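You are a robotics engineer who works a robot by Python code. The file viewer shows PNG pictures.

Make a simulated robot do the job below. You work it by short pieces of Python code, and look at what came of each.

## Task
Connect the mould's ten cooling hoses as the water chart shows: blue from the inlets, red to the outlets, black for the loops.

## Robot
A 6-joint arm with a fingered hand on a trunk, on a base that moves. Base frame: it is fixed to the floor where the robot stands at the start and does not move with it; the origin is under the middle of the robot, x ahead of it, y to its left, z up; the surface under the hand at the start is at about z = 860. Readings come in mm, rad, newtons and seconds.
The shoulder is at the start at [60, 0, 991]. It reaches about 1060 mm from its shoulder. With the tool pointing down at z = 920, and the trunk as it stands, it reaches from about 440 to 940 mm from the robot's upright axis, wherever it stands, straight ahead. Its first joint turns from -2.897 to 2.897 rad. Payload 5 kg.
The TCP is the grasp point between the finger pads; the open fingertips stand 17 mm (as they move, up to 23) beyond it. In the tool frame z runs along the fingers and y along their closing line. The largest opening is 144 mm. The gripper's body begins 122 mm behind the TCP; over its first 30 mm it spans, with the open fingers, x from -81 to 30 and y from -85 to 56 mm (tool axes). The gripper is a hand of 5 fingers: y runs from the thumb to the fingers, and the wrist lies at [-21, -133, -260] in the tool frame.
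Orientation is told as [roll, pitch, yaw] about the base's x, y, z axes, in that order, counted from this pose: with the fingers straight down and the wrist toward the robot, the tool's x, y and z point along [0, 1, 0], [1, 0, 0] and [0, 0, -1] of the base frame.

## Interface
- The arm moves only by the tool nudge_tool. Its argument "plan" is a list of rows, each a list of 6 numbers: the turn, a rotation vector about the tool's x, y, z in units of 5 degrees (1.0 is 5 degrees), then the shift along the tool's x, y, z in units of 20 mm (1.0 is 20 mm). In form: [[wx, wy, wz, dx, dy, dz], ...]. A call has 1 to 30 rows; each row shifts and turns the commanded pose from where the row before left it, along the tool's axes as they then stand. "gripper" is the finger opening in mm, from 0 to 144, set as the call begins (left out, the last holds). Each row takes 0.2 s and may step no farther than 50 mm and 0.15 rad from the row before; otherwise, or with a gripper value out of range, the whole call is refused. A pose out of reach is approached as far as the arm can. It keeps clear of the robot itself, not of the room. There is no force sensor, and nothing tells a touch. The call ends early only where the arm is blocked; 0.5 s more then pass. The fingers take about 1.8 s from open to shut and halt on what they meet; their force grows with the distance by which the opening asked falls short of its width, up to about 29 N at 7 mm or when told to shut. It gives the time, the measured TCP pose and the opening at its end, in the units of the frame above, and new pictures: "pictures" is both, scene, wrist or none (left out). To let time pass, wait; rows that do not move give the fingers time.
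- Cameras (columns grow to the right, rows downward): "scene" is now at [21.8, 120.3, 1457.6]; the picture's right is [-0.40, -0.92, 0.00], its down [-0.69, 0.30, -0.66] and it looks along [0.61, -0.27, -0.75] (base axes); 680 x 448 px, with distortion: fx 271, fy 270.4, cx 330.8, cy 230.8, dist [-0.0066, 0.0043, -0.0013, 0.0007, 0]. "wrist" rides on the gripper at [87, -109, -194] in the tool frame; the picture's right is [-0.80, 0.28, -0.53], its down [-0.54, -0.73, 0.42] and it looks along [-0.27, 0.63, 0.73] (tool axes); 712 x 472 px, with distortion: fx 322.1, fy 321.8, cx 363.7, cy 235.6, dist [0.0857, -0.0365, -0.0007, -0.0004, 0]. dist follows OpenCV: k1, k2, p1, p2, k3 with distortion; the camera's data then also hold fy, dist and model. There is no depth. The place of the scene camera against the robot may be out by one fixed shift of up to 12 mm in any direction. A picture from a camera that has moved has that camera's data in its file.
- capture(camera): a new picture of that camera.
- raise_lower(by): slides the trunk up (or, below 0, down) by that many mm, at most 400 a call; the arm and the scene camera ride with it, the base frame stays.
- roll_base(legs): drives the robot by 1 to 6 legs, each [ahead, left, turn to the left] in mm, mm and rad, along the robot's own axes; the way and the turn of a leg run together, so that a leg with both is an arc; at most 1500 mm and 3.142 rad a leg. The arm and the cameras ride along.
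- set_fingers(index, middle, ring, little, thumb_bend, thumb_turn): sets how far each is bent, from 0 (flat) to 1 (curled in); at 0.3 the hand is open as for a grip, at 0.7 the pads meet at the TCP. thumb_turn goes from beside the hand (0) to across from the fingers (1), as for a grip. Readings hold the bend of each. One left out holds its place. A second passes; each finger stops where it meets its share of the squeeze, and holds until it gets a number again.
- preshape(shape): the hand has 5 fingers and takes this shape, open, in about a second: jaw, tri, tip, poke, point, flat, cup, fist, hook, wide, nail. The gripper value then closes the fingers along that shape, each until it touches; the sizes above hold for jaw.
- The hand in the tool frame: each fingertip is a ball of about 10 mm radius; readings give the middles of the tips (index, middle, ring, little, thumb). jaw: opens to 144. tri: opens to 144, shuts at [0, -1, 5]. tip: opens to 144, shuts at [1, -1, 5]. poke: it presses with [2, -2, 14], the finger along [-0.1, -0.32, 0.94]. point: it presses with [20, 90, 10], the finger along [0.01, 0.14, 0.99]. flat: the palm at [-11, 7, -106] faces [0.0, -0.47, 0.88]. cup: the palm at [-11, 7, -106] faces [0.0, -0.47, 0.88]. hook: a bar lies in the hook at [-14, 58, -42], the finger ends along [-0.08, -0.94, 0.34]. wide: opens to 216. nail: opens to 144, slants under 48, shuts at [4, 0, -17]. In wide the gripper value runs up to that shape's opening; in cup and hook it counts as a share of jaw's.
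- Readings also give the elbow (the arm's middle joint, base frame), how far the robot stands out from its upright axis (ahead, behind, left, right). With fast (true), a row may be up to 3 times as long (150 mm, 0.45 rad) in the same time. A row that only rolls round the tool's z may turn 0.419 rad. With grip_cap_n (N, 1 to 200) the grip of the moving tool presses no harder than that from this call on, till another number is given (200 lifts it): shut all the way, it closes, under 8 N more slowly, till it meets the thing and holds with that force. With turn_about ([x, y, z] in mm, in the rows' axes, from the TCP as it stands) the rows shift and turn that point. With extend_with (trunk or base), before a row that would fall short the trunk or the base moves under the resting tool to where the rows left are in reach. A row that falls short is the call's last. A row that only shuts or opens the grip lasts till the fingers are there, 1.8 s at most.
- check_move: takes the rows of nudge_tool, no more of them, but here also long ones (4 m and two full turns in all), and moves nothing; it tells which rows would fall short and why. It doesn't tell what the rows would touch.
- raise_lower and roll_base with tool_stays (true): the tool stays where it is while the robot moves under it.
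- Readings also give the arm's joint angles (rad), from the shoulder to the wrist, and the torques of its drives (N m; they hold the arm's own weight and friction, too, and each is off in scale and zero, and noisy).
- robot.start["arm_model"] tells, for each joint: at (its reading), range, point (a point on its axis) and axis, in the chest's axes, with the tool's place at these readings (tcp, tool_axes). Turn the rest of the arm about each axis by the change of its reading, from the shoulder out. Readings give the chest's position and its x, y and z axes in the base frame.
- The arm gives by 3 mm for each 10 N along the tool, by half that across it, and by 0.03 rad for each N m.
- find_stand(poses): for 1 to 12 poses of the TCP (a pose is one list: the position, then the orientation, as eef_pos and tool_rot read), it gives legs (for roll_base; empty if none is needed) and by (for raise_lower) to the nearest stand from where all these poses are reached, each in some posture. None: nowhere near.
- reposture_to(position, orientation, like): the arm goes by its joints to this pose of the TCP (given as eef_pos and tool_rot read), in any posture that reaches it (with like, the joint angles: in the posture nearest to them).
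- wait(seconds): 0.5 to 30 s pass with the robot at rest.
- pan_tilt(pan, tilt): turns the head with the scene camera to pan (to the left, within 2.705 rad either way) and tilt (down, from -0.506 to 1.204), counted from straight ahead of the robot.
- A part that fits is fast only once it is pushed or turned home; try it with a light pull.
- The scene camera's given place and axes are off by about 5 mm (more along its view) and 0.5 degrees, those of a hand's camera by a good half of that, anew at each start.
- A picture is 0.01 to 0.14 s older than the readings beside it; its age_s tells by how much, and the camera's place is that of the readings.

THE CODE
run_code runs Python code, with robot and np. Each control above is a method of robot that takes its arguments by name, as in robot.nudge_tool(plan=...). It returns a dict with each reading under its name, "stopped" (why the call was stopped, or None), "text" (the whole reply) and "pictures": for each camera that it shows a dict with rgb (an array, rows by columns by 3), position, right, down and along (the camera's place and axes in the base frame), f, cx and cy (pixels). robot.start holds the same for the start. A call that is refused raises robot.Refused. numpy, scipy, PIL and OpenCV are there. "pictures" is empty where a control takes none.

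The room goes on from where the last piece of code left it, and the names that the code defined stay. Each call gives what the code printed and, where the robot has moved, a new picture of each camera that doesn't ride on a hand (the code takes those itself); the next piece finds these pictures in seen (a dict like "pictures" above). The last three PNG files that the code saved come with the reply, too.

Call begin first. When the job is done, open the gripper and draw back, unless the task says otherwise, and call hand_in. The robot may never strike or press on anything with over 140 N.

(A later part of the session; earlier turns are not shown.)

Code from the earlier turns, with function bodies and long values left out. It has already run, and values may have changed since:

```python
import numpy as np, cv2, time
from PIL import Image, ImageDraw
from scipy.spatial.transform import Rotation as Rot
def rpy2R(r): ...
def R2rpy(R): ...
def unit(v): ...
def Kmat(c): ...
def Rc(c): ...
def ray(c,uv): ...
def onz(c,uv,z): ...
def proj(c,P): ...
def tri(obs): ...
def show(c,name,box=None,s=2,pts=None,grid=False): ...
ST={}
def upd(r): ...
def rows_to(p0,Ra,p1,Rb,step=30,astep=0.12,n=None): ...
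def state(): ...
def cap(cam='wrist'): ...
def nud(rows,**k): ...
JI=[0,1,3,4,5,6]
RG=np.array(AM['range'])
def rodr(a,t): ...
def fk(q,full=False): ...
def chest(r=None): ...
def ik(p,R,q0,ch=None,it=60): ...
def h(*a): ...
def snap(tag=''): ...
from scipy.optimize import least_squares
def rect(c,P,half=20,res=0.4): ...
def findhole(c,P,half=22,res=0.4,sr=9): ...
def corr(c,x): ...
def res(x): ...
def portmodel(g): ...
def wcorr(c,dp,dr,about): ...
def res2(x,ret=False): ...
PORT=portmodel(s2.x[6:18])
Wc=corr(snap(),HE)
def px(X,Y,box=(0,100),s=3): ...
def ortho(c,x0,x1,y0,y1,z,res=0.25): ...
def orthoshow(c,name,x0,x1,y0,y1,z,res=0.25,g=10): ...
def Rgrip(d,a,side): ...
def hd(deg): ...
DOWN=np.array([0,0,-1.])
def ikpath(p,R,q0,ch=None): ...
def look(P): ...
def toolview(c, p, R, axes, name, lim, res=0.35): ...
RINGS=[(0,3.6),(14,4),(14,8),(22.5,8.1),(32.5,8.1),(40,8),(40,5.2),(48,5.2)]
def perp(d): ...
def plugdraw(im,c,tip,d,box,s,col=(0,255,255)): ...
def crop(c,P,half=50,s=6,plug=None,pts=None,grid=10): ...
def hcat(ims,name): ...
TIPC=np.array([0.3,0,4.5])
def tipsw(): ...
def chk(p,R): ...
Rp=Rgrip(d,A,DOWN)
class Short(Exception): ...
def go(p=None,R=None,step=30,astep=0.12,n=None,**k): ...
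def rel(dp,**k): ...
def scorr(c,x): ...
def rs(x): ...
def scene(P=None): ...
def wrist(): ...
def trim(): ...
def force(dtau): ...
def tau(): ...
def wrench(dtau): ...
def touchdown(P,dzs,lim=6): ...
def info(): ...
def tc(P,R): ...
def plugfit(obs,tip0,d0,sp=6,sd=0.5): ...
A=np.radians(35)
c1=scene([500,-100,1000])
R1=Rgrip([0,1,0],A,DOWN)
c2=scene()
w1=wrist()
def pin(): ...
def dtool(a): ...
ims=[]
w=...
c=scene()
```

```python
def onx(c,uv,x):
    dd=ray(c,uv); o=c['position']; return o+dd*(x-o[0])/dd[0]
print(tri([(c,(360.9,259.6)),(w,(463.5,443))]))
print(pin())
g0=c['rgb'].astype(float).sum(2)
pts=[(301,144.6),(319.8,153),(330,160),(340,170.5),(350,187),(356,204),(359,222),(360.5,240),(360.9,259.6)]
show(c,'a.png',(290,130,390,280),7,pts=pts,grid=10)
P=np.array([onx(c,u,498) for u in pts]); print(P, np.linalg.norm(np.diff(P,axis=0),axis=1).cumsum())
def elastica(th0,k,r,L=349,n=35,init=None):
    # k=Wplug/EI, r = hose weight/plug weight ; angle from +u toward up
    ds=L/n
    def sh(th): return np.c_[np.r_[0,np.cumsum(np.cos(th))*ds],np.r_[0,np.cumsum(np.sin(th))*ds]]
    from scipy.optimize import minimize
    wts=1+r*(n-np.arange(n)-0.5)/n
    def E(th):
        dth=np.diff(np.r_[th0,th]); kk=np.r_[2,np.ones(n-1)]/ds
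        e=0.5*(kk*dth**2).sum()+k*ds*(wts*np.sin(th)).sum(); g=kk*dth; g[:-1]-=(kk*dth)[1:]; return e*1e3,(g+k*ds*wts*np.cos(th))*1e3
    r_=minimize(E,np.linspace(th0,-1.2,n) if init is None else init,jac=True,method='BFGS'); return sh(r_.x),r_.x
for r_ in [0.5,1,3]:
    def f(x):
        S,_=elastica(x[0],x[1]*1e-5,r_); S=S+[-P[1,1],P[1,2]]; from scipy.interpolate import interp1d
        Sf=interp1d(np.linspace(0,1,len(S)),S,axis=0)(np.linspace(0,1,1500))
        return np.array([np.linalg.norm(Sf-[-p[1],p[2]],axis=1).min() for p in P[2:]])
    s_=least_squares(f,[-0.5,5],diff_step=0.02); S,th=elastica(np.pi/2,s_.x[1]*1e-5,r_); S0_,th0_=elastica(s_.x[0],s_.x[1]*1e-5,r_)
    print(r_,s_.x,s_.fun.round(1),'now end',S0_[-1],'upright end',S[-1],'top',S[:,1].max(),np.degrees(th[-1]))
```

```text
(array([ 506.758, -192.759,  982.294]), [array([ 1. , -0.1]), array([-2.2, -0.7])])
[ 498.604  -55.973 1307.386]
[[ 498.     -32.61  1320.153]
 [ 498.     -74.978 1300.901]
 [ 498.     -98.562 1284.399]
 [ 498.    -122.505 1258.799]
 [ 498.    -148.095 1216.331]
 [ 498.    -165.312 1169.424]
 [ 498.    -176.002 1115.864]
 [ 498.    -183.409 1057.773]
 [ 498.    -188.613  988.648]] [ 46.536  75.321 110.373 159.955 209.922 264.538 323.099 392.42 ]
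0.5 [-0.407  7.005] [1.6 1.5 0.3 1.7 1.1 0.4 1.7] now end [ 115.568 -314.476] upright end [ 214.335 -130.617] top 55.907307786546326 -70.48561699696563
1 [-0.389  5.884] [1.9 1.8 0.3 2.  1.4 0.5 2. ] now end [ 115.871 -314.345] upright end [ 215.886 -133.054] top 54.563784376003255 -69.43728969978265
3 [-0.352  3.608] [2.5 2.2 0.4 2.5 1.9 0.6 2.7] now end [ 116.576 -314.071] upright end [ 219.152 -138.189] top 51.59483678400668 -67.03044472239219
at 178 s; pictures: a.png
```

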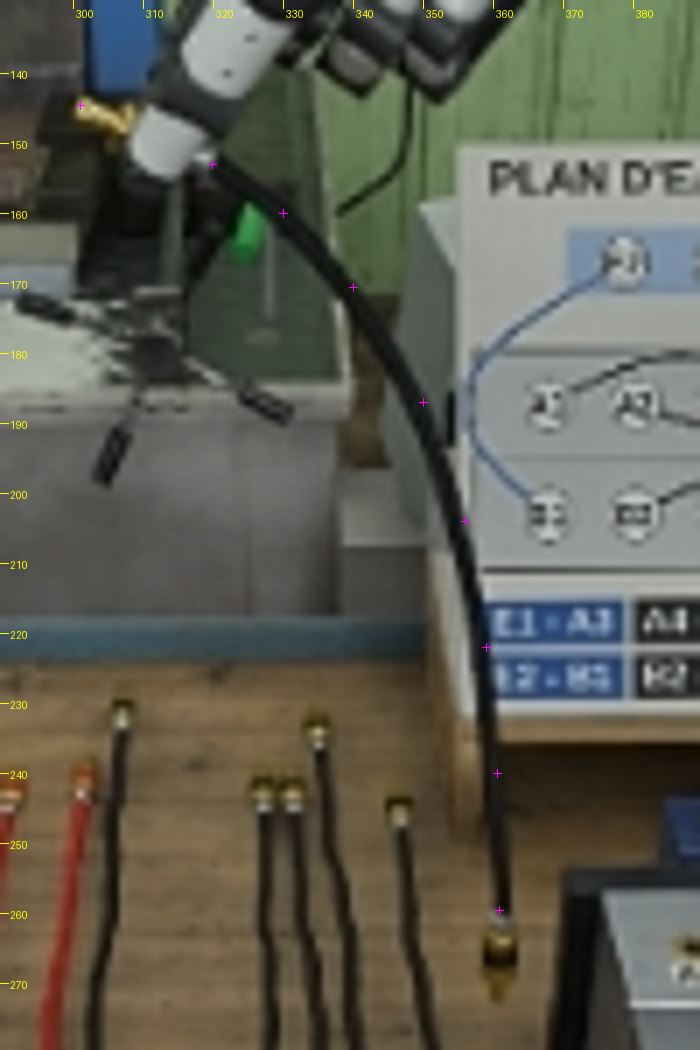

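```python
def Rhang(th,az,u,a=35):
    th,az=np.radians([th,az]); U=hd(u); dd=np.cos(th)*DOWN-np.sin(th)*U; e=np.sin(th)*DOWN+np.cos(th)*U; f=np.cross(dd,e)
    return Rgrip(dd,np.radians(a),np.cos(az)*e-np.sin(az)*f)
def Rins(hdg,a=35): return Rgrip(DOWN,np.radians(a),hd(hdg))
def CH(x,y,z=990,th=0): return np.array([x,y,z],float),Rot.from_euler('z',th).as_matrix()
def qual(q):
    pp,RR,pts,axs=fk(q,True); J=np.r_[np.cross(axs,pts[4]-pts).T/300,axs.T]
    return np.linalg.svd(J,compute_uv=False)[-1],np.min(np.minimum(q-RG[:,0],RG[:,1]-q)[JI])
def follow(poses,q,ch,verbose=True,n=6):
    cp,cR=ch; p0,Ra=fk(q); p0=cR@p0+cp; Ra=cR@Ra; out=[]
    for p,R in poses:
        rv=Rot.from_matrix(Ra.T@R).as_rotvec(); sm=9;mm=9;ee=0; m=max(n,int(np.linalg.norm(rv)/0.12))
        for t in np.linspace(0,1,m+1)[1:]:
            q,e=ik(p0+(np.array(p)-p0)*t,Ra@Rot.from_rotvec(rv*t).as_matrix(),q,ch,it=20); s_,m_=qual(q); sm=min(sm,s_);mm=min(mm,m_);ee=max(ee,e)
        p0,Ra=np.array(p,float),R; out.append((q,sm,mm,ee))
        if verbose:
            pts=fk(q,True)[2]@cR.T+cp; print(np.round(p),q[JI].round(2),'sv %.2f lim %.2f err %.3f'%(sm,mm,ee),'elbow',pts[2].round(),'wr',pts[4].round())
    return out
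qpick=np.array([0,0.6,0,1.4,0,2.1,-2.1])
for ch in [CH(-250,-240,990),CH(-250,-240,800)]:
    print(ch[0]); q,e=ik([300,-43,867],Rp,qpick,ch)
    follow([([300,-43,867],Rp),([360,-50,1000],Rhang(105,0,-10)),([440,-60,1150],Rhang(118,10,-45)),([450,-80,1300],Rhang(115,30,-90)),([420,-120,1330],Rhang(95,52,-130)),([420,-200,1300],Rhang(55,65,-160)),([450,-300,1250],Rhang(15,85,-160))],q,ch)
for z in [990,850,750]:
    ch=CH(-250,-500,z); print(ch[0]); q,e=ik(PORT['A8']+[0,0,20],Rins(-90),[0,0,0,2,-1.5,1,0.4],ch)
    follow([(PORT['A8']+[0,0,20],Rins(h_)) for h_ in [-90,-70,-50,-30,0]],q,ch)
```

```text
[-250. -240.  990.]
[300 -43 867] [-0.1   0.78  1.26  0.04  2.   -2.08] sv 0.41 lim 0.86 err 0.000 elbow [  84. -213. 1216.] wr [ 467. -176. 1068.]
[ 360  -50 1000] [-0.03  1.05  0.58 -0.29  2.77 -2.06] sv 0.12 lim 0.09 err 0.000 elbow [ 135. -230. 1134.] wr [ 547. -218. 1151.]
[ 440  -60 1150] [ 0.15  0.75  0.9   0.62  2.03 -1.21] sv 0.16 lim 0.21 err 0.000 elbow [  77. -279. 1222.] wr [ 485. -340. 1226.]
[ 450  -80 1300] [ 0.09 -0.07  1.78  1.49  0.75 -1.01] sv 0.36 lim 0.78 err 0.000 elbow [-176. -241. 1346.] wr [ 234. -276. 1327.]
[ 420 -120 1330] [-0.41 -0.44  2.17  2.86  0.32 -3.  ] sv 0.04 lim 0.00 err 0.973 elbow [-296. -286. 1327.] wr [  81. -121. 1299.]
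[ 420 -200 1300] [-0.5  -0.04  1.66  1.99 -1.38 -1.42] sv 0.02 lim 0.00 err 1.139 elbow [-170. -229. 1345.] wr [ 191.  -30. 1366.]
[ 450 -300 1250] [-0.2  -0.05  1.63  2.25 -0.86 -2.65] sv 0.41 lim 0.36 err 0.000 elbow [-170. -236. 1346.] wr [ 232. -154. 1381.]
[-250. -240.  800.]
[300 -43 867] [-0.1   0.66  0.97 -0.23  2.51 -2.13] sv 0.24 lim 0.35 err 0.000 elbow [  57. -216. 1055.] wr [ 467. -176. 1068.]
[ 360  -50 1000] [-0.02  0.9   0.39 -0.19  2.61 -1.81] sv 0.00 lim 0.00 err 1.623 elbow [ 111. -235.  990.] wr [ 493. -228. 1143.]
[ 440  -60 1150] [ 0.15  0.81  0.39  0.57  2.22 -0.86] sv 0.08 lim 0.17 err 0.300 elbow [  89. -281. 1017.] wr [ 452. -335. 1205.]
[ 450  -80 1300] [ 0.09  0.04  1.19  0.86  0.86 -0.29] sv 0.04 lim 0.26 err 0.065 elbow [-138. -245. 1152.] wr [ 234. -276. 1327.]
[ 420 -120 1330] [-0.43 -0.17  1.39 -1.51  0.79  1.38] sv 0.21 lim 1.18 err 0.000 elbow [-209. -249. 1156.] wr [ 128.  -94. 1334.]
[ 420 -200 1300] [-0.5   0.14  0.96 -1.76  1.46  0.35] sv 0.36 lim 0.93 err 0.000 elbow [-114. -198. 1145.] wr [ 191.  -30. 1366.]
[ 450 -300 1250] [-0.2   0.16  0.89 -1.11  1.24 -0.62] sv 0.32 lim 0.86 err 0.000 elbow [ -97. -221. 1143.] wr [ 232. -154. 1381.]
[-250. -500.  990.]
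[ 496. -537.  990.] [-0.29  0.45  1.55 -1.58  1.16  0.31] sv 0.51 lim 1.01 err 0.000 elbow [ -10. -447. 1292.] wr [ 363. -336. 1157.]
[ 496. -537.  990.] [-0.21  0.25  1.83 -1.64  0.7   0.44] sv 0.34 lim 0.74 err 0.000 elbow [ -66. -473. 1323.] wr [ 302. -394. 1157.]
[ 496. -537.  990.] [-0.07  0.13  1.98 -1.95  0.21  0.77] sv 0.11 lim 0.58 err 0.000 elbow [-105. -494. 1336.] wr [ 265. -469. 1157.]
[ 496. -537.  990.] [ 0.17  0.09  2.17 -2.86  0.5   2.83] sv 0.02 lim 0.00 err 1.662 elbow [-120. -512. 1339.] wr [ 216. -570. 1107.]
[ 496. -537.  990.] [ 0.3  -0.06  2.57 -2.86  1.58  1.92] sv 0.28 lim 0.00 err 2.497 elbow [-174. -505. 1346.] wr [  90. -586. 1039.]
[-250. -500.  850.]
[ 496. -537.  990.] [-0.29  0.37  1.31 -1.46  1.31 -0.08] sv 0.47 lim 1.25 err 0.000 elbow [ -32. -453. 1165.] wr [ 363. -336. 1157.]
[ 496. -537.  990.] [-0.21  0.16  1.6  -1.27  0.83 -0.1 ] sv 0.40 lim 0.97 err 0.000 elbow [ -99. -480. 1194.] wr [ 302. -394. 1157.]
[ 496. -537.  990.] [-0.07  0.02  1.76 -0.67  0.38 -0.62] sv 0.19 lim 0.81 err 0.000 elbow [-143. -497. 1203.] wr [ 265. -469. 1157.]
[ 496. -537.  990.] [ 0.12  0.    1.78  0.7   0.48 -2.23] sv 0.16 lim 0.78 err 0.000 elbow [-151. -505. 1204.] wr [ 256. -552. 1157.]
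[ 496. -537.  990.] [ 0.34  0.19  1.56  0.78  1.24 -3.  ] sv 0.30 lim 0.00 err 0.020 elbow [ -92. -534. 1191.] wr [ 296. -670. 1157.]
[-250. -500.  750.]
[ 496. -537.  990.] [-0.29  0.41  1.02 -1.43  1.48 -0.38] sv 0.37 lim 0.98 err 0.000 elbow [ -21. -450. 1059.] wr [ 363. -336. 1157.]
[ 496. -537.  990.] [-0.21  0.17  1.34 -1.11  1.   -0.44] sv 0.40 lim 1.05 err 0.000 elbow [ -95. -480. 1093.] wr [ 302. -394. 1157.]
[ 496. -537.  990.] [-0.07  0.03  1.51 -0.51  0.63 -0.95] sv 0.32 lim 1.06 err 0.000 elbow [-142. -497. 1103.] wr [ 265. -469. 1157.]
[ 496. -537.  990.] [ 0.12  0.    1.53  0.36  0.7  -1.97] sv 0.30 lim 1.03 err 0.000 elbow [-150. -505. 1104.] wr [ 256. -552. 1157.]
[ 496. -537.  990.] [ 0.34  0.2   1.3   0.62  1.39 -2.83] sv 0.39 lim 0.17 err 0.000 elbow [ -88. -536. 1089.] wr [ 296. -670. 1157.]
at 178 s; pictures: none, as the robot has not moved
```

```python
ch=CH(-200,-240,930); q,e=ik([300,-43,867],Rp,qpick,ch)
o=follow([([300,-43,867],Rp),([320,-50,950],Rhang(95,0,-15)),([380,-60,1080],Rhang(108,0,-45)),([440,-60,1200],Rhang(116,0,-70)),([440,-80,1280],Rhang(116,0,-100)),([420,-140,1280],Rhang(116,0,-150)),([400,-200,1280],Rhang(116,0,-195))],q,ch)
for z,zt in [(930,1280),(760,1160)]:
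    ch=CH(-200,-240,z); print(z)
    o2=follow([([400,-200,zt],Rhang(116,0,-195)),([400,-240,zt],Rhang(112,30,-195)),([400,-240,zt],Rhang(92,52,-190)),([400,-240,zt],Rhang(55,65,-175)),([420,-240,zt],Rhang(15,80,-160))],o[-1][0],ch)
```

```text
[300 -43 867] [-0.1   0.57  1.45  0.03  2.02 -2.07] sv 0.42 lim 0.84 err 0.000 elbow [  81. -217. 1208.] wr [ 467. -176. 1068.]
[320 -50 950] [-0.02  0.49  1.39  0.1   2.09 -1.84] sv 0.41 lim 0.77 err 0.000 elbow [  60. -235. 1224.] wr [ 463. -226. 1136.]
[ 380  -60 1080] [ 0.12  0.4   1.31  0.39  2.   -1.28] sv 0.41 lim 0.77 err 0.000 elbow [  33. -261. 1240.] wr [ 442. -310. 1220.]
[ 440  -60 1200] [ 0.16  0.28  1.27  0.66  1.67 -0.73] sv 0.46 lim 0.91 err 0.000 elbow [  -8. -262. 1260.] wr [ 396. -329. 1308.]
[ 440  -80 1280] [ 0.12 -0.08  1.49  0.64  1.13 -0.11] sv 0.50 lim 1.07 err 0.000 elbow [-129. -242. 1286.] wr [ 267. -291. 1388.]
[ 420 -140 1280] [-0.32 -0.37  1.76 -0.94  0.89  1.78] sv 0.29 lim 0.80 err 0.000 elbow [-228. -269. 1274.] wr [ 147. -143. 1387.]
[ 400 -200 1280] [-0.59 -0.07  1.48 -1.83  1.98  2.02] sv 0.41 lim 0.82 err 0.000 elbow [-127. -231. 1286.] wr [ 205.  -10. 1387.]
930
[ 400 -200 1280] [-0.59 -0.07  1.48 -1.83  1.98  2.02] sv 0.41 lim 0.88 err 0.000 elbow [-127. -231. 1286.] wr [ 205.  -10. 1387.]
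[ 400 -240 1280] [-0.57  0.1   1.48 -2.36  2.34  1.61] sv 0.32 lim 0.50 err 0.000 elbow [ -79. -201. 1279.] wr [ 268.   19. 1317.]
[ 400 -240 1280] [-0.57  0.13  1.5  -2.51  2.33  1.13] sv 0.32 lim 0.35 err 0.000 elbow [ -70. -195. 1276.] wr [ 277.   26. 1293.]
[ 400 -240 1280] [-0.55 -0.06  1.58 -2.08  1.78  0.68] sv 0.36 lim 0.42 err 0.000 elbow [-124. -230. 1286.] wr [ 223.  -16. 1346.]
[ 420 -240 1280] [-0.42 -0.11  1.45 -1.44  1.32 -0.18] sv 0.48 lim 0.86 err 0.000 elbow [-140. -240. 1286.] wr [ 216.  -79. 1416.]
760
[ 400 -200 1160] [-0.59 -0.02  1.31 -1.88  2.06  1.86] sv 0.38 lim 0.80 err 0.000 elbow [-114. -222. 1115.] wr [ 205.  -10. 1267.]
[ 400 -240 1160] [-0.57  0.12  1.32 -2.4   2.35  1.46] sv 0.31 lim 0.46 err 0.000 elbow [ -72. -196. 1107.] wr [ 268.   19. 1197.]
[ 400 -240 1160] [-0.57  0.14  1.36 -2.53  2.31  1.02] sv 0.31 lim 0.33 err 0.000 elbow [ -66. -192. 1105.] wr [ 277.   26. 1173.]
[ 400 -240 1160] [-0.55 -0.03  1.42 -2.07  1.79  0.55] sv 0.36 lim 0.41 err 0.000 elbow [-115. -224. 1115.] wr [ 223.  -16. 1226.]
[ 420 -240 1160] [-0.42 -0.05  1.26 -1.42  1.4  -0.33] sv 0.46 lim 0.87 err 0.000 elbow [-121. -231. 1116.] wr [ 216.  -79. 1296.]
at 178 s; pictures: none, as the robot has not moved
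```

```python
print(chk([520,45,1260],Rhang(100,0,-50)))
go([520,45,1290],Rhang(100,0,-50),step=15,astep=0.06); upd(robot.wait(seconds=1.5)); c0=scene([520,-60,1000])
go([500,30,1200],Rhang(100,0,-45),step=15,astep=0.06)
go([400,-20,1060],Rhang(95,0,-25),step=15,astep=0.06); c1=scene()
go([330,-40,950],Rhang(90,0,-8),step=15,astep=0.06); go(tc([300,-43,890],Rp),Rp,step=12,astep=0.06); c2=scene(); w=wrist(); info()
hcat([crop(c0,[520,-40,1050],100,3),crop(c1,[500,-40,900],100,3),crop(c2,[450,-40,880],75,4)],'a.png'); crop(w,w['p'],45,6).save('b.png')
```

```text
would fall short: row 9, 10 (row 9: the arm is stretched; short by 7.0 mm and 0.052 rad; the last pose is in reach with the trunk moved by 50.0 mm; with extend_with the robot looks for a place from which the rows are in reach)
fingertips at the last pose, as now bent (base frame): [[526.0, 58.0, 1260.0], [560.0, -8.0, 1313.0], [572.0, -26.0, 1304.0], [582.0, -42.0, 1297.0], [503.0, 38.0, 1260.0]]
Traceback (most recent call last):
  File "code35", line 2, in <module>
    go([520,45,1290],Rhang(100,0,-50),step=15,astep=0.06); upd(robot.wait(seconds=1.5)); c0=scene([520,-60,1000])
    ~~^^^^^^^^^^^^^^^^^^^^^^^^^^^^^^^^^^^^^^^^^^^^^^^^^^^
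  File "code16", line 8, in go
    if not t.startswith('every row'): raise Short(t)
                                      ^^^^^^^^^^^^^^
Short: would fall short: row 9, 10, 11, 12 (row 9: the arm is stretched; short by 5.0 mm and 0.035 rad; the last pose is in reach with the trunk moved by 100.0 mm; with extend_with the robot looks for a place from which the rows are in reach)
fingertips at the last pose, as now bent (base frame): [[526.0, 58.0, 1290.0], [560.0, -8.0, 1343.0], [572.0, -27.0, 1334.0], [582.0, -42.0, 1327.0], [503.0, 38.0, 1290.0]]
at 178 s; pictures: scene
```

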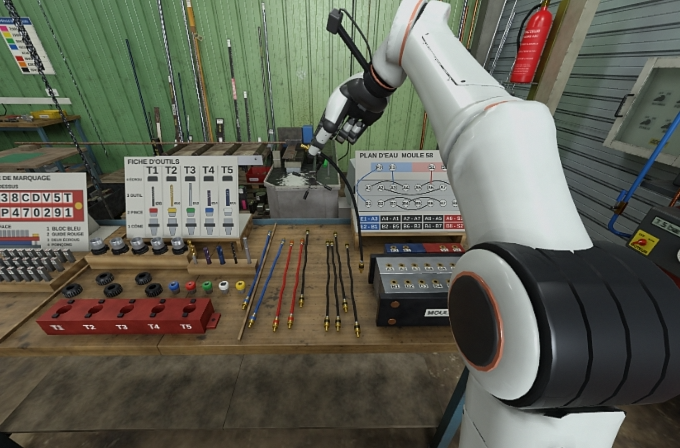

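```python
ch=chest(); path=[([510,75,1275],Rhang(92,0,-70)),([490,50,1190],Rhang(92,0,-62)),([400,-10,1050],Rhang(92,0,-35)),([330,-40,950],Rhang(90,0,-10)),(tc([300,-43,890],Rp),Rp)]
o=follow(path,np.array(ST['r']['joint angles']),ch)
go(*path[0],step=15,astep=0.06); upd(robot.wait(seconds=1.5)); c0=scene([520,-60,1000])
go(*path[1],step=15,astep=0.06)
go(*path[2],step=15,astep=0.06); c1=scene()
go(*path[3],step=15,astep=0.06); go(*path[4],step=12,astep=0.06); c2=scene(); w=wrist(); info()
hcat([crop(c0,[520,-40,1050],100,3),crop(c1,[500,-40,900],100,3),crop(c2,[450,-40,880],75,4)],'a.png'); crop(w,w['p'],45,6).save('b.png')
```

```text
[ 510   75 1275] [-0.18  0.45  0.77  0.18  1.55 -0.36] sv 0.27 lim 0.73 err 0.000 elbow [  79. -203. 1292.] wr [ 444. -134. 1470.]
[ 490   50 1190] [-0.12  0.36  1.12  0.36  1.46 -0.66] sv 0.31 lim 0.81 err 0.000 elbow [  52. -218. 1308.] wr [ 454. -166. 1385.]
[ 400  -10 1050] [-0.03  0.37  1.44  0.36  1.73 -1.41] sv 0.46 lim 1.12 err 0.000 elbow [  58. -233. 1306.] wr [ 466. -219. 1245.]
[330 -40 950] [-0.06  0.46  1.55  0.16  1.9  -1.91] sv 0.46 lim 0.96 err 0.000 elbow [  84. -226. 1290.] wr [ 471. -200. 1151.]
[303. -43. 894.] [-0.1   0.52  1.6   0.1   1.89 -2.07] sv 0.46 lim 0.93 err 0.000 elbow [ 102. -216. 1277.] wr [ 470. -176. 1094.]
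w 12.8 idx [1.0, 12.9, 5.1] th [2.2, -17.1, 4.1] bend [0.68, 1.0, 1.0, 1.0, 0.66, 1.0]
at 193 s; pictures: scene, a.png, b.png
```

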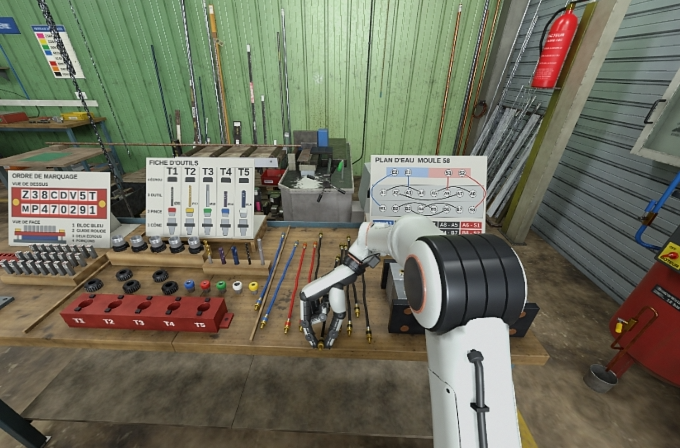

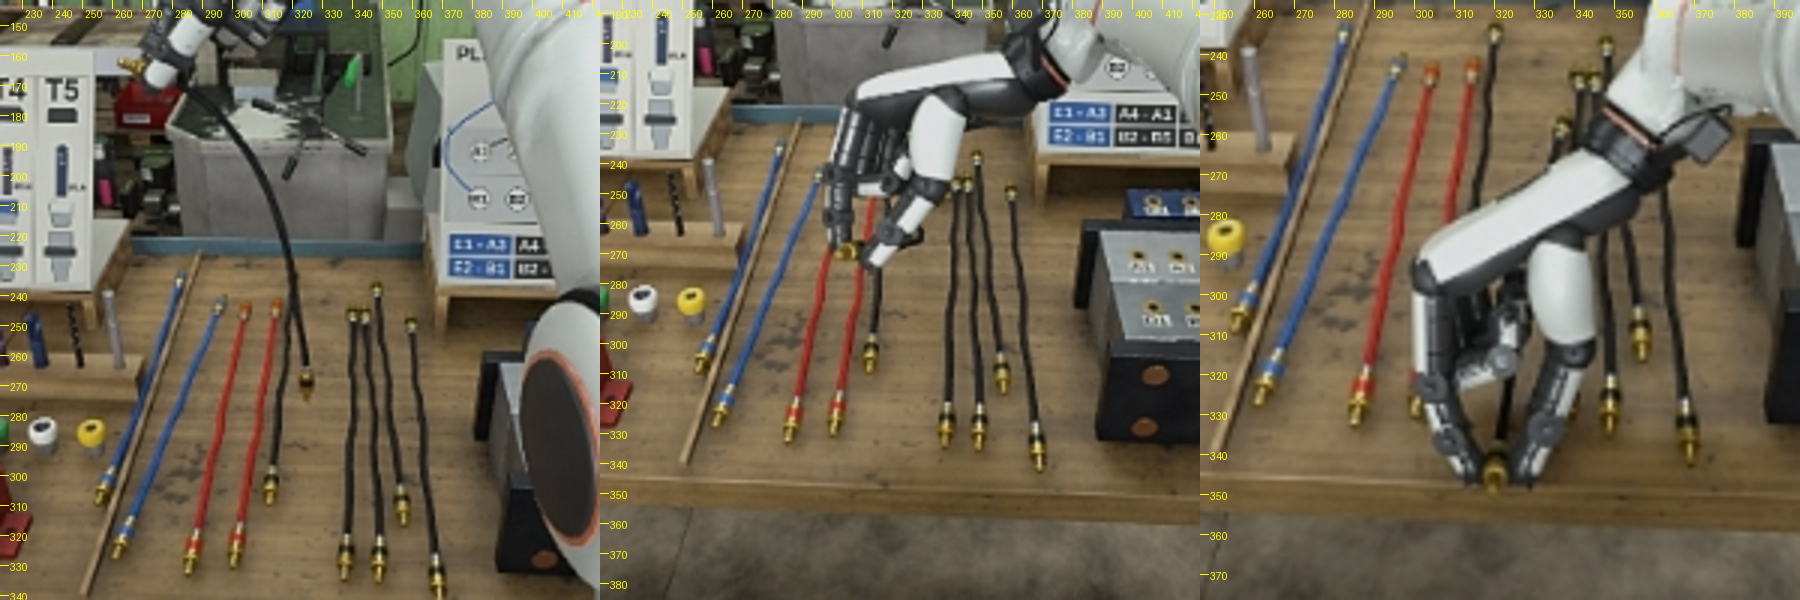

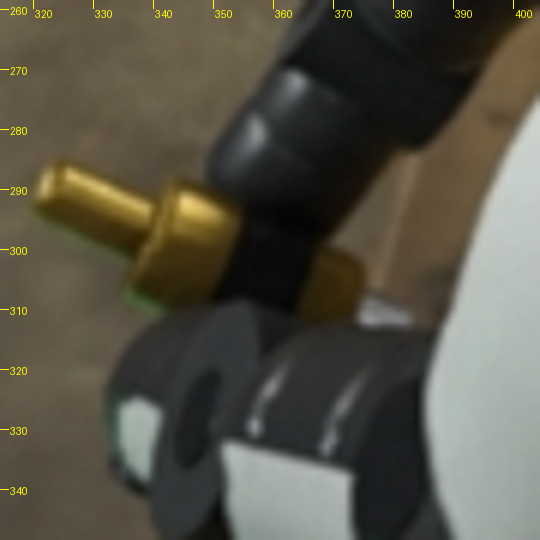

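```python
go(tc([297,-43,880],Rp),step=5); trim(); ims=[]; t0=tau()
for z in [871,867,864.5]:
    go(tc([297,-43,z],Rp),step=3); w=wrist(); info(); print(z,w['p']+w['R']@TIPC,force(tau()-t0))
    dd=w['R']@dtool(35); ims.append(crop(w,w['p'],45,6,(w['p']+w['R']@[1,-1,3]+28*dd,dd)))
hcat(ims,'a.png')
```

```text
trim [ 1.195 -0.139  1.369] [ 0.002 -0.003  0.002]
w 12.7 idx [1.0, 12.9, 5.1] th [1.1, -17.8, 4.6] bend [0.68, 1.0, 1.0, 1.0, 0.66, 1.0]
871 [296.52  -42.516 870.661] [ 0.438 -0.549  0.223]
w 12.7 idx [2.4, 13.1, 5.3] th [1.5, -16.8, 3.9] bend [0.69, 1.0, 1.0, 1.0, 0.66, 1.0]
867 [297.066 -42.44  866.58 ] [ 0.413 -0.088 -0.657]
w 12.6 idx [1.8, 12.7, 5.0] th [0.9, -14.6, 3.4] bend [0.69, 1.0, 1.0, 1.0, 0.67, 1.0]
864.5 [296.369 -42.324 864.509] [-0.081  0.319  0.95 ]
at 197 s; pictures: scene, a.png
```

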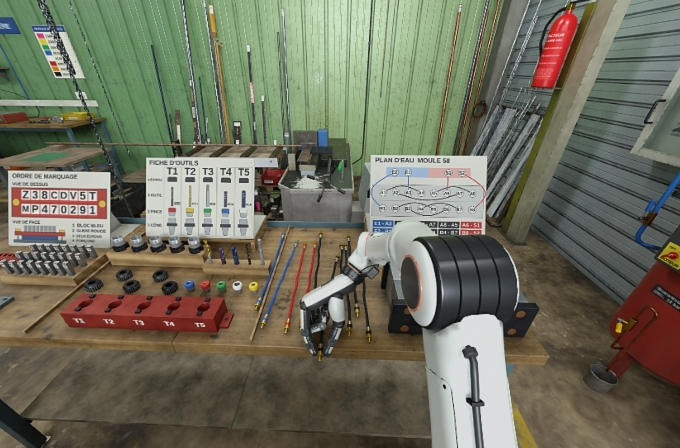

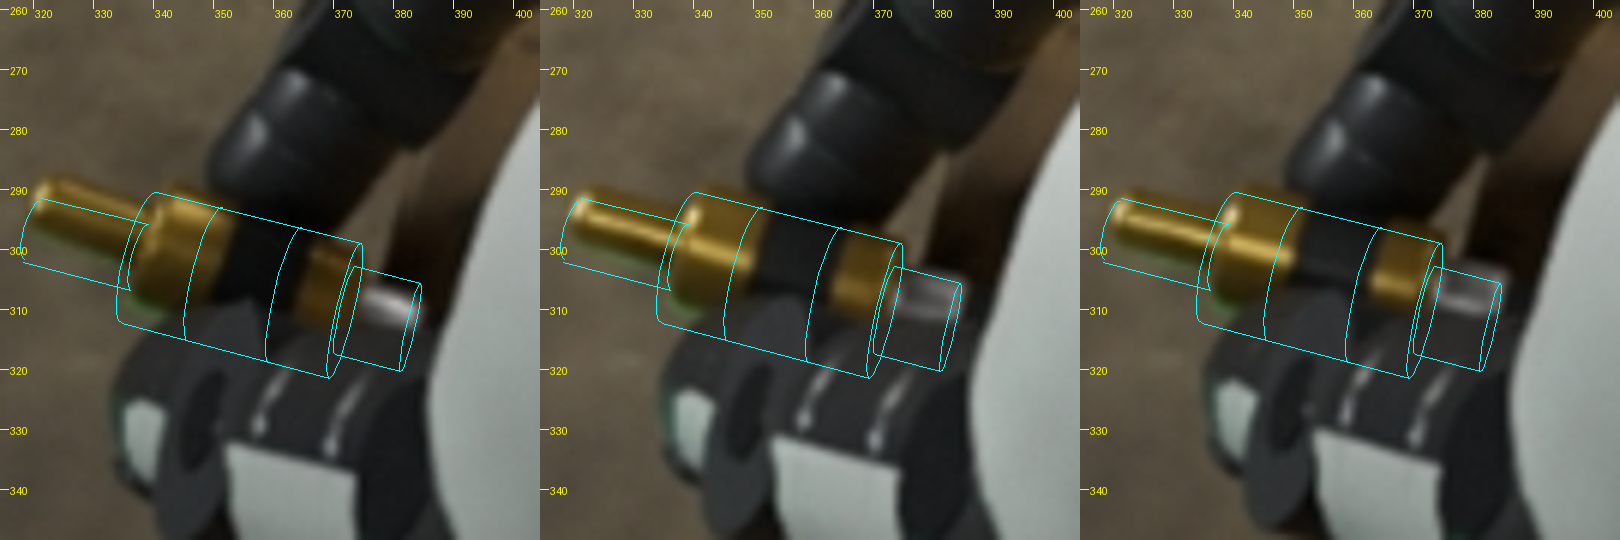

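```python
lib5=r'''
from scipy import ndimage as ndi
from scipy.optimize import least_squares
DIM=dict(rn=4.0,rb=8.0,s1=14.,b0=23.,b1=33.3,s2=40.,s3=48.)
def chroma(rgb):
    f=rgb.astype(np.float32); return np.stack([(f[...,0]+f[...,1])/2-f[...,2],f[...,0]-f[...,1]],-1)
class View:
    def __init__(s,c,tip,d,balls=(),smax=48,pad=4,sig=1.0,ss=3,wt=1.0):
        s.c=c; s.sig=sig; s.ss=ss; s.wt=wt
        E=np.array([tip+2*d,tip-d*smax]); uv=proj(c,E); rad=8*c['f']/np.linalg.norm(tip-c['position'])*1.15+pad
        H,W=c['rgb'].shape[:2]; lo=np.maximum(np.floor(uv.min(0)-rad-2),0).astype(int); hi=np.minimum(np.ceil(uv.max(0)+rad+2),[W,H]).astype(int); s.lo=lo
        s.w,s.h=hi-lo; X,Y=np.meshgrid(lo[0]-.5+(np.arange(s.w*ss)+.5)/ss,lo[1]-.5+(np.arange(s.h*ss)+.5)/ss)
        s.D=ray(c,np.c_[X.ravel(),Y.ravel()]).astype(np.float32); s.o=np.array(c['position'],float)
        s.I=chroma(c['rgb'][lo[1]:hi[1],lo[0]:hi[0]])
        X,Y=np.meshgrid(np.arange(lo[0],hi[0]),np.arange(lo[1],hi[1])); Q=np.stack([X,Y],-1)-uv[0]; e=uv[1]-uv[0]; L=np.linalg.norm(e); e=e/L
        t=Q@e; tt=np.clip(t,0,L); dist=np.linalg.norm(Q-tt[...,None]*e,axis=-1)
        m=(dist<rad)
        if smax<48 and L>rad: m&=t<L
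        Dc=ray(c,np.c_[X.ravel(),Y.ravel()].astype(float))
        for (P0,P1,r) in balls:   # occluders in front
            for u in np.linspace(0,1,8):
                v=P0+(P1-P0)*u-s.o; m&=(np.linalg.norm(np.cross(Dc,v),axis=1)>r).reshape(m.shape)
        s.m=m; s.bx=((X-X.mean())/s.w)[m]; s.by=((Y-Y.mean())/s.h)[m]
    def layers(s,tip,d,dim):
        o=(s.o-tip); a=-d; oa=o@a; op=(o-oa*a).astype(np.float32); Da=s.D@a.astype(np.float32); Dp=s.D-Da[:,None]*a.astype(np.float32)
        A=(Dp*Dp).sum(1); B=Dp@op; tm=-B/A; q=op+tm[:,None]*Dp; r2=(q*q).sum(1)
        best=np.full(len(A),1e9,np.float32); lab=np.zeros(len(A),np.int8); Da=np.where(np.abs(Da)<1e-6,1e-6,Da)
        for k,(h0,h1,r) in enumerate([(0,1.0,dim['rn']-0.8),(1.0,dim['s1'],dim['rn']),(dim['s1'],dim['s1']+.6,dim['rb']-.5),(dim['s1']+.6,dim['b0'],dim['rb']),(dim['b0'],dim['b1'],dim['rb']+.1),(dim['b1'],dim['s2']-.6,dim['rb']),(dim['s2']-.6,dim['s2'],dim['rb']-.5),(dim['s2'],dim['s3'],5.2)]):
            hh=np.sqrt(np.maximum(r*r-r2,0)/A); ta=(h0-oa)/Da; tb=(h1-oa)/Da
            t0=np.maximum(tm-hh,np.minimum(ta,tb)); t1=np.minimum(tm+hh,np.maximum(ta,tb))
            ok=(r2<r*r)&(t0<t1)&(t0<best); best[ok]=t0[ok]; lab[ok]=[1,1,2,2,3,5,5,4][k]
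        v=unit(np.cross(d,o)).astype(np.float32); lat=q@v
        Ls=[lab==1,lab==2,lab==5,lab==3,lab==4,(lab==1)*lat/4,((lab==2)|(lab==5))*lat/8,((lab==2)|(lab==5))*(lat/8)**2]
        out=[]
        for l in Ls:
            im=l.reshape(s.h*s.ss,s.w*s.ss).astype(np.float32); im=cv2.resize(im,(s.w,s.h),interpolation=cv2.INTER_AREA); out.append(cv2.GaussianBlur(im,(0,0),s.sig)[s.m])
        return out
    def res(s,tip,d,dim=DIM):
        Ls=s.layers(tip,d,dim); bg=1-sum(Ls[:5]); M=np.stack(Ls+[bg,bg*s.bx,bg*s.by],1).astype(float); Y=s.I[s.m]
        co=np.linalg.solve(M.T@M+np.diag([.01]*5+[3,3,3,.01,1,1]),M.T@Y); s.co=co
        return ((M@co-Y)/8*s.wt).ravel()
def gn(f,x0,steps,it=12,fs=1.5):
    x=np.array(x0,float); cost=lambda r:(2*fs*fs*(np.sqrt(1+(r/fs)**2)-1)).sum(); r=f(x); c0=cost(r); H=np.eye(len(x))
    for i in range(it):
        J=np.stack([(f(x+np.eye(len(x))[k]*steps[k])-f(x-np.eye(len(x))[k]*steps[k]))/(2*steps[k]) for k in range(len(x))],1)
        w=1/np.sqrt(1+(r/fs)**2); H=J.T@(J*w[:,None]); dx=-np.linalg.solve(H+1e-6*np.eye(len(x)),J.T@(r*w)); ok=False
        best=None
        for al in [2,1,.4]:
            r2=f(x+al*dx); c2=cost(r2)
            if c2<c0: c0=c2; best=(x+al*dx,r2); ok=True
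        if not ok: break
        dd=best[0]-x; x,r=best
        if np.abs(dd/steps).max()<0.1: break
    return x,r,H
def autofit(views,tip0,d0,prior=None,sp=5,sd=0.3,quiet=False):
    d0=unit(d0); a,b=perp(d0); g0=tip0-25*d0
    def un(x): dd=unit(d0+a*x[3]+b*x[4]); return g0+x[:3]+25*dd,dd
    def f(x):
        t,dd=un(x); pr=[] if prior is None else prior(t,dd)
        return np.r_[np.concatenate([v.res(t,dd) for v in views])*0.4,x[:3]/sp,x[3:]/sd,pr]
    x,r,H=gn(f,np.zeros(5),np.array([.3,.3,.3,.015,.015])); t,dd=un(x)
    if not quiet: print('fit tip',t,'d',dd,'rms %.2f'%(r.std()/0.4),'sd',np.sqrt(np.diag(np.linalg.inv(H))))
    return t,dd
'''
open('lib5.py','w').write(lib5); exec(lib5)
for t0_ in [np.array([355,12.5,868.5]),np.array([432,-12,868.5]),np.array([345.5,-40,868.5])]:
  t0_=np.array(t0_); d0=np.array([-1,0,0.]); V=View(Wc,t0_,d0); tt=time.time(); t1,d1=autofit([V],t0_,d0,prior=lambda t,d:[(t[2]-869)/0.1,d[2]/0.003])
  keys=['rn','rb','s1','b0','b1','s2']
  def f(x):
    dim=dict(DIM); dim.update(zip(keys,x[3:9])); V.sig=x[9]; return V.res(t1+[x[0],x[1],0],unit(d1+[0,x[2],0]),dim)
  x,r,H=gn(f,[0,0,0]+[DIM[k] for k in keys]+[1.0],np.array([.2,.2,.01]+[.2]*6+[.1])); print(x,r.std(),time.time()-tt)
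crop(Wc,t1-25*d1,60,7,(t1,d1)).save('a.png')
```

```text
fit tip [354.026  11.5   868.874] d [-1.    -0.011 -0.001] rms 1.76 sd [0.021 0.037 0.098 0.001 0.002]
[-0.016 -0.777 -0.015  4.684  8.855 14.526 23.364 33.3   39.897  1.408] 1.6948626749908355 6.288093328475952
fit tip [430.615 -14.197 866.711] d [-1.    -0.018  0.003] rms 1.10 sd [0.058 0.085 0.185 0.003 0.003]
[-0.013  0.551  0.014  3.251  8.065 15.215 23.146 32.952 39.802  1.547] 0.7861459018743993 2.640094518661499
fit tip [344.699 -41.068 868.88 ] d [-1.    -0.013 -0.   ] rms 0.85 sd [0.044 0.078 0.114 0.003 0.003]
[ 0.071  0.538  0.01   3.388  7.683 14.201 23.174 32.97  39.708  1.42 ] 0.7642252169893871 2.4378554821014404
at 197 s; pictures: a.png
```

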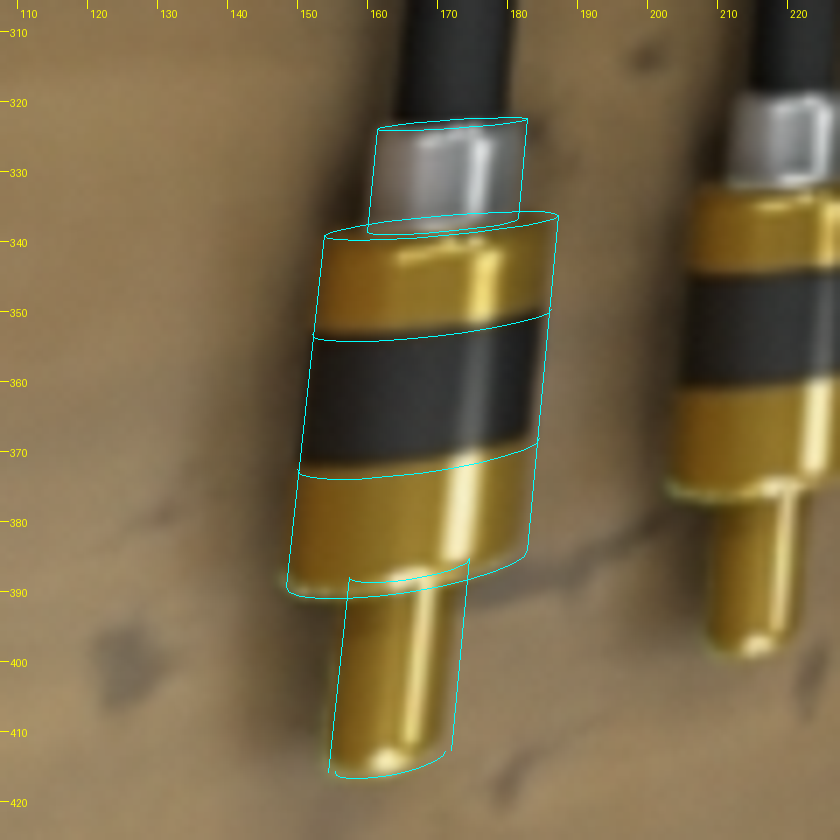

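```python
DIM.update(rn=3.7,rb=7.9,s1=14.2,b0=23.2,b1=33.,s2=39.8)
RINGS[:]=[(0,3.3),(14.2,3.7),(14.2,7.9),(23.2,8),(33,8),(39.8,7.9),(39.8,5.2),(48,5.2)]
def balls(w):
    T=w['tips']; f=lambda v:w['p']+w['R']@np.array(v,float); th=T[4]*0+[1,-16.3,4.3]
    return [(f(th),f(th+[3,-16,-30]),12.0)]
HOLD={'tip':np.array([1,0,3.])+28*dtool(37),'d':dtool(37)}
def inhand(w,c=None,name=None,quiet=False,y0=0.0):
    t0=w['p']+w['R']@HOLD['tip']; d0=w['R']@HOLD['d']
    def prior(t,d):
        g=w['R'].T@(t-27*d-w['p']); return [(g[1]-y0)/0.3]
    for k in range(2):
        V=[View(w,t0,d0,balls(w),smax=42,sig=1.4)]
        if c is not None: V.append(View(c,t0,d0,balls(w),smax=42,sig=1.2,pad=2))
        t0,d0=autofit(V,t0,d0,prior if c is None else None,quiet=True)
    tt=w['R'].T@(t0-w['p']); dt=w['R'].T@d0; HOLD['tip'],HOLD['d']=tt,dt
    if not quiet: print('in hand: tip',tt,'a %.1f b %.1f'%(np.degrees(np.arctan2(dt[2],dt[0])),np.degrees(np.arcsin(dt[1]))),'grip pt',tt-27*dt,'w',ST['r']['grip_width'])
    ims=[crop(w,t0-20*d0,36,6,(t0,d0))]+([crop(c,t0-20*d0,18,12,(t0,d0))] if c is not None else [])
    return hcat(ims,name)
i0=inhand(wrist())
path=[(tc([300,-43,885],Rp),Rp),([320,-50,950],Rhang(97,0,-15,37)),([380,-60,1080],Rhang(112,0,-45,37)),([440,-60,1200],Rhang(122,0,-70,37)),([440,-70,1290],Rhang(122,0,-100,37))]
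o=follow(path,np.array(ST['r']['joint angles']),chest())
for p_,R_ in path: go(p_,R_,step=15,astep=0.06)
upd(robot.wait(seconds=1)); w=wrist(); i1=inhand(w); c=scene([450,-100,1100]); hcat([i0,i1,crop(c,[450,-100,1100],108,2)],'a.png')
```

```text
in hand: tip [25.357 -1.988 15.257] a 33.6 b -4.1 grip pt [ 2.922 -0.055  0.36 ] w 12.6
[303. -43. 889.] [-0.1   0.53  1.61  0.1   1.88 -2.07] sv 0.46 lim 0.92 err 0.000 elbow [ 104. -216. 1276.] wr [ 470. -176. 1089.]
[320 -50 950] [-0.01  0.49  1.57  0.17  1.98 -1.88] sv 0.44 lim 0.88 err 0.000 elbow [  96. -235. 1283.] wr [ 475. -229. 1122.]
[ 380  -60 1080] [ 0.15  0.38  1.56  0.47  1.95 -1.4 ] sv 0.44 lim 0.85 err 0.000 elbow [  58. -263. 1305.] wr [ 451. -320. 1196.]
[ 440  -60 1200] [ 0.21  0.2   1.6   0.82  1.65 -0.91] sv 0.47 lim 0.94 err 0.000 elbow [   0. -260. 1329.] wr [ 400. -341. 1273.]
[ 440  -70 1290] [ 0.15 -0.21  1.83  0.96  1.03 -0.32] sv 0.49 lim 0.73 err 0.000 elbow [-142. -233. 1344.] wr [ 265. -294. 1363.]
in hand: tip [28.217 -1.237 10.777] a 21.0 b -2.9 grip pt [3.047 0.112 1.098] w 10.4
at 214 s; pictures: scene, a.png
```

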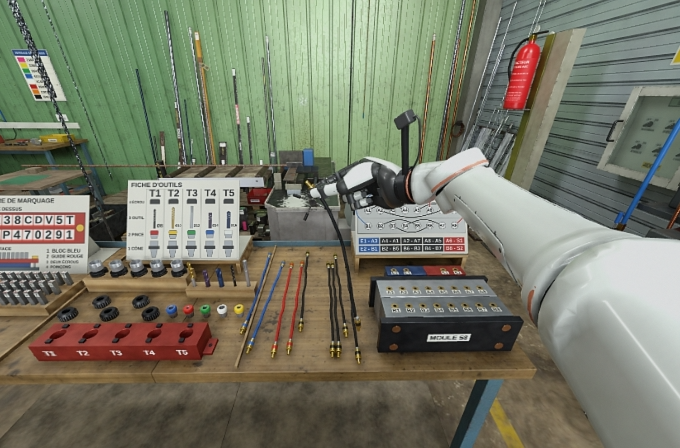

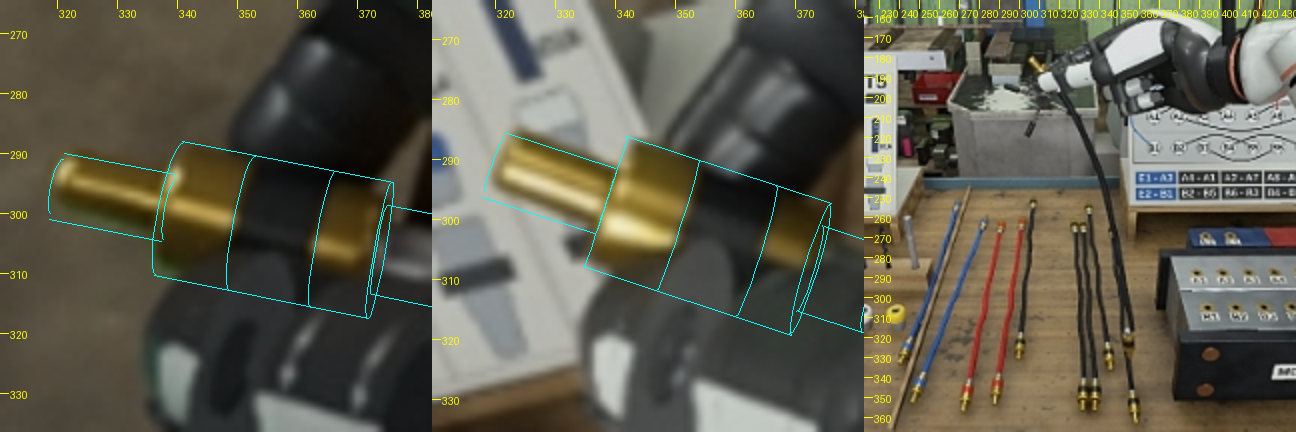

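```python
ims=[]
for i in range(2):
    rel([0,0,40],step=4); rel([0,0,-40],step=4); w=wrist(); ims.append(inhand(w)); print(ST['r']['time_s'])
for th in [110,98]:
    go(None,Rhang(th,0,-100,37),astep=0.03); w=wrist(); ims.append(inhand(w)); print(th,np.degrees(np.arccos(-(w['R']@HOLD['d'])[2])))
hcat(ims,'a.png')
```

```text
in hand: tip [27.919 -1.83  10.155] a 20.5 b -4.1 grip pt [2.7   0.121 0.712] w 10.1
222.3
in hand: tip [27.925 -1.878  9.937] a 19.4 b -4.2 grip pt [2.534 0.122 0.978] w 10.1
228.6
in hand: tip [28.205 -2.727  8.308] a 24.0 b -6.0 grip pt [ 3.68   0.085 -2.63 ] w 10.1
110 122.61689630026224
in hand: tip [26.576 -0.967 11.923] a 32.8 b -11.7 grip pt [ 4.352  4.526 -2.392] w 10.0
98 101.84734557723249
at 234 s; pictures: scene, a.png
```

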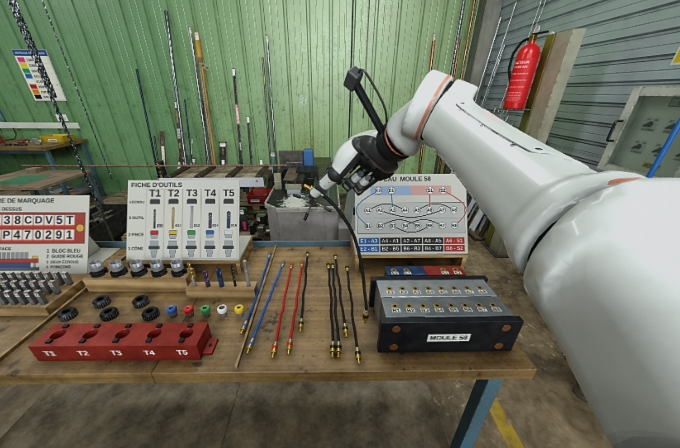

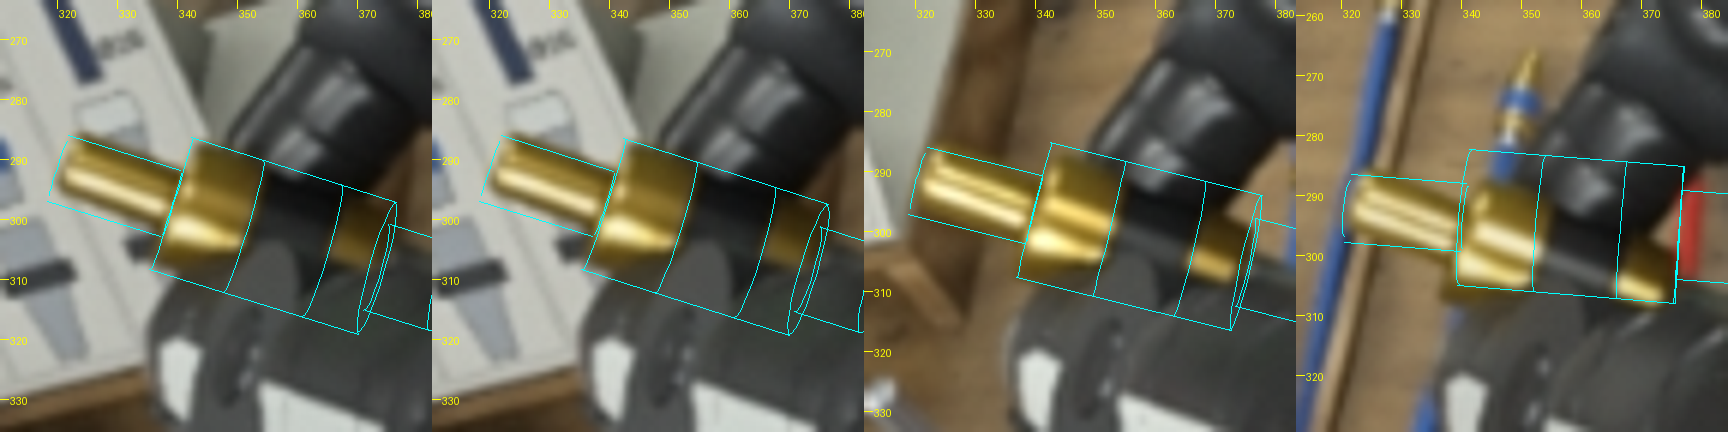

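```python
lib6=r'''
def capsule_cov(D,o,P0,P1,r):
    m=np.zeros(len(D),bool)
    for u in np.linspace(0,1,8):
        v=(P0+(P1-P0)*u-o).astype(np.float32); m|=(v@v-(D@v)**2)<r*r
    return m
class View2(View):
    def setup(s,fingers):
        """fingers: list of (P0,P1,r); treated as neutral-coloured occluders with true depth"""
        s.fd=np.full(len(s.D),1e9,np.float32)
        for P0,P1,r in fingers:
            for u in np.linspace(0,1,10):
                v=(P0+(P1-P0)*u-s.o); t=s.D@v; q=r*r-(v@v-t*t); ok=q>0
                s.fd[ok]=np.minimum(s.fd[ok],(t[ok]-np.sqrt(q[ok])))
        return s
    def layers(s,tip,d,dim):
        o=(s.o-tip); a=-d; oa=o@a; op=(o-oa*a).astype(np.float32); Da=s.D@a.astype(np.float32); Dp=s.D-Da[:,None]*a.astype(np.float32)
        A=(Dp*Dp).sum(1); B=Dp@op; tm=-B/A; q=op+tm[:,None]*Dp; r2=(q*q).sum(1)
        best=s.fd.copy(); lab=np.where(s.fd<1e8,6,0).astype(np.int8); Da=np.where(np.abs(Da)<1e-6,1e-6,Da)
        for k,(h0,h1,r) in enumerate([(0,1.0,dim['rn']-0.8),(1.0,dim['s1'],dim['rn']),(dim['s1'],dim['s1']+.6,dim['rb']-.5),(dim['s1']+.6,dim['b0'],dim['rb']),(dim['b0'],dim['b1'],dim['rb']+.1),(dim['b1'],dim['s2']-.6,dim['rb']),(dim['s2']-.6,dim['s2'],dim['rb']-.5),(dim['s2'],dim['s3'],5.2)]):
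            hh=np.sqrt(np.maximum(r*r-r2,0)/A); ta=(h0-oa)/Da; tb=(h1-oa)/Da
            t0=np.maximum(tm-hh,np.minimum(ta,tb)); t1=np.minimum(tm+hh,np.maximum(ta,tb))
            ok=(r2<r*r)&(t0<t1)&(t0<best); best[ok]=t0[ok]; lab[ok]=[1,1,2,2,3,5,5,6][k]
        v=unit(np.cross(d,o)).astype(np.float32); lat=q@v
        Ls=[lab==1,lab==2,lab==5,lab==3,lab==6,(lab==1)*lat/4,(lab==2)*lat/8,(lab==5)*lat/8,(lab==2)*(lat/8)**2]
        out=[]
        for l in Ls:
            im=l.reshape(s.h*s.ss,s.w*s.ss).astype(np.float32); im=cv2.resize(im,(s.w,s.h),interpolation=cv2.INTER_AREA); out.append(cv2.GaussianBlur(im,(0,0),s.sig)[s.m])
        return out
    def res(s,tip,d,dim=DIM):
        Ls=s.layers(tip,d,dim); bg=1-sum(Ls[:5]); M=np.stack(Ls+[bg,bg*s.bx,bg*s.by],1).astype(float); Y=s.I[s.m]
        co=np.linalg.solve(M.T@M+np.diag([.01,.01,.01,.01,50,10,5,5,20,.01,1,1]),M.T@Y); s.co=co; s.pred=M@co
        return ((s.pred-Y)/8*s.wt).ravel()
def fingers(w):
    f=lambda v:w['p']+w['R']@np.array(v,float); th=np.array([1,-16.3,4.3]); ix=np.array([1.5,13.5,5.3])
    return [(f(th),f(th+[3,-14,-30]),10.7),(f(ix),f(ix+[3,17,-24]),9.5)]
def ab(dt): return np.degrees(np.arctan2(dt[2],dt[0])),np.degrees(np.arcsin(dt[1]))
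def inhand(w,c=None,name=None,quiet=False,y0=-1.0,a0=None):
    if a0 is not None: HOLD['d']=dtool(a0); HOLD['tip']=np.array([2,y0,3.])+27*HOLD['d']
    t0=w['p']+w['R']@HOLD['tip']; d0=w['R']@HOLD['d']
    def prior(t,d):
        g=w['R'].T@(t-27*d-w['p']); return [(g[1]-y0)/0.1]
    for k in range(2):
        V=[View2(w,t0,d0,smax=42,sig=1.4).setup(fingers(w))]
        if c is not None: V.append(View2(c,t0,d0,smax=42,sig=1.2,pad=2).setup(fingers(w)))
        t0,d0=autofit(V,t0,d0,prior,quiet=True)
    tt=w['R'].T@(t0-w['p']); dt=w['R'].T@d0; HOLD['tip'],HOLD['d']=tt,dt
    if not quiet: print('in hand: tip',tt,'a %.1f b %.1f'%ab(dt),'grip pt',tt-27*dt,'w',ST['r']['grip_width'],'world d',d0)
    ims=[crop(w,t0-20*d0,36,6,(t0,d0))]+([crop(c,t0-20*d0,18,12,(t0,d0))] if c is not None else [])
    HOLD['V']=V
    return hcat(ims,name)
'''
open('lib6.py','w').write(lib6); exec(lib6)
w=wrist(); c=scene(); i0=inhand(w,a0=15); V=HOLD['V'][0]
pr=np.zeros((V.h,V.w)); pr[V.m]=V.pred[:,0]; ob=V.I[...,0]*V.m
dbg=Image.fromarray(np.clip(np.vstack([ob,pr])*1.6+20,0,255).astype(np.uint8)).resize((V.w*4,V.h*8),Image.NEAREST).convert('RGB')
i1=inhand(w,c,a0=15); hcat([i0,dbg,i1],'a.png')
```

```text
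in hand: tip [27.842  0.025  9.961] a 15.0 b 2.1 grip pt [ 1.781 -0.958  2.97 ] w 10.0 world d [0.176 0.848 0.5  ]
in hand: tip [27.667  0.134 10.101] a 15.8 b 2.2 grip pt [ 1.712 -0.912  2.738] w 10.0 world d [0.18  0.854 0.488]
at 236 s; pictures: a.png
```

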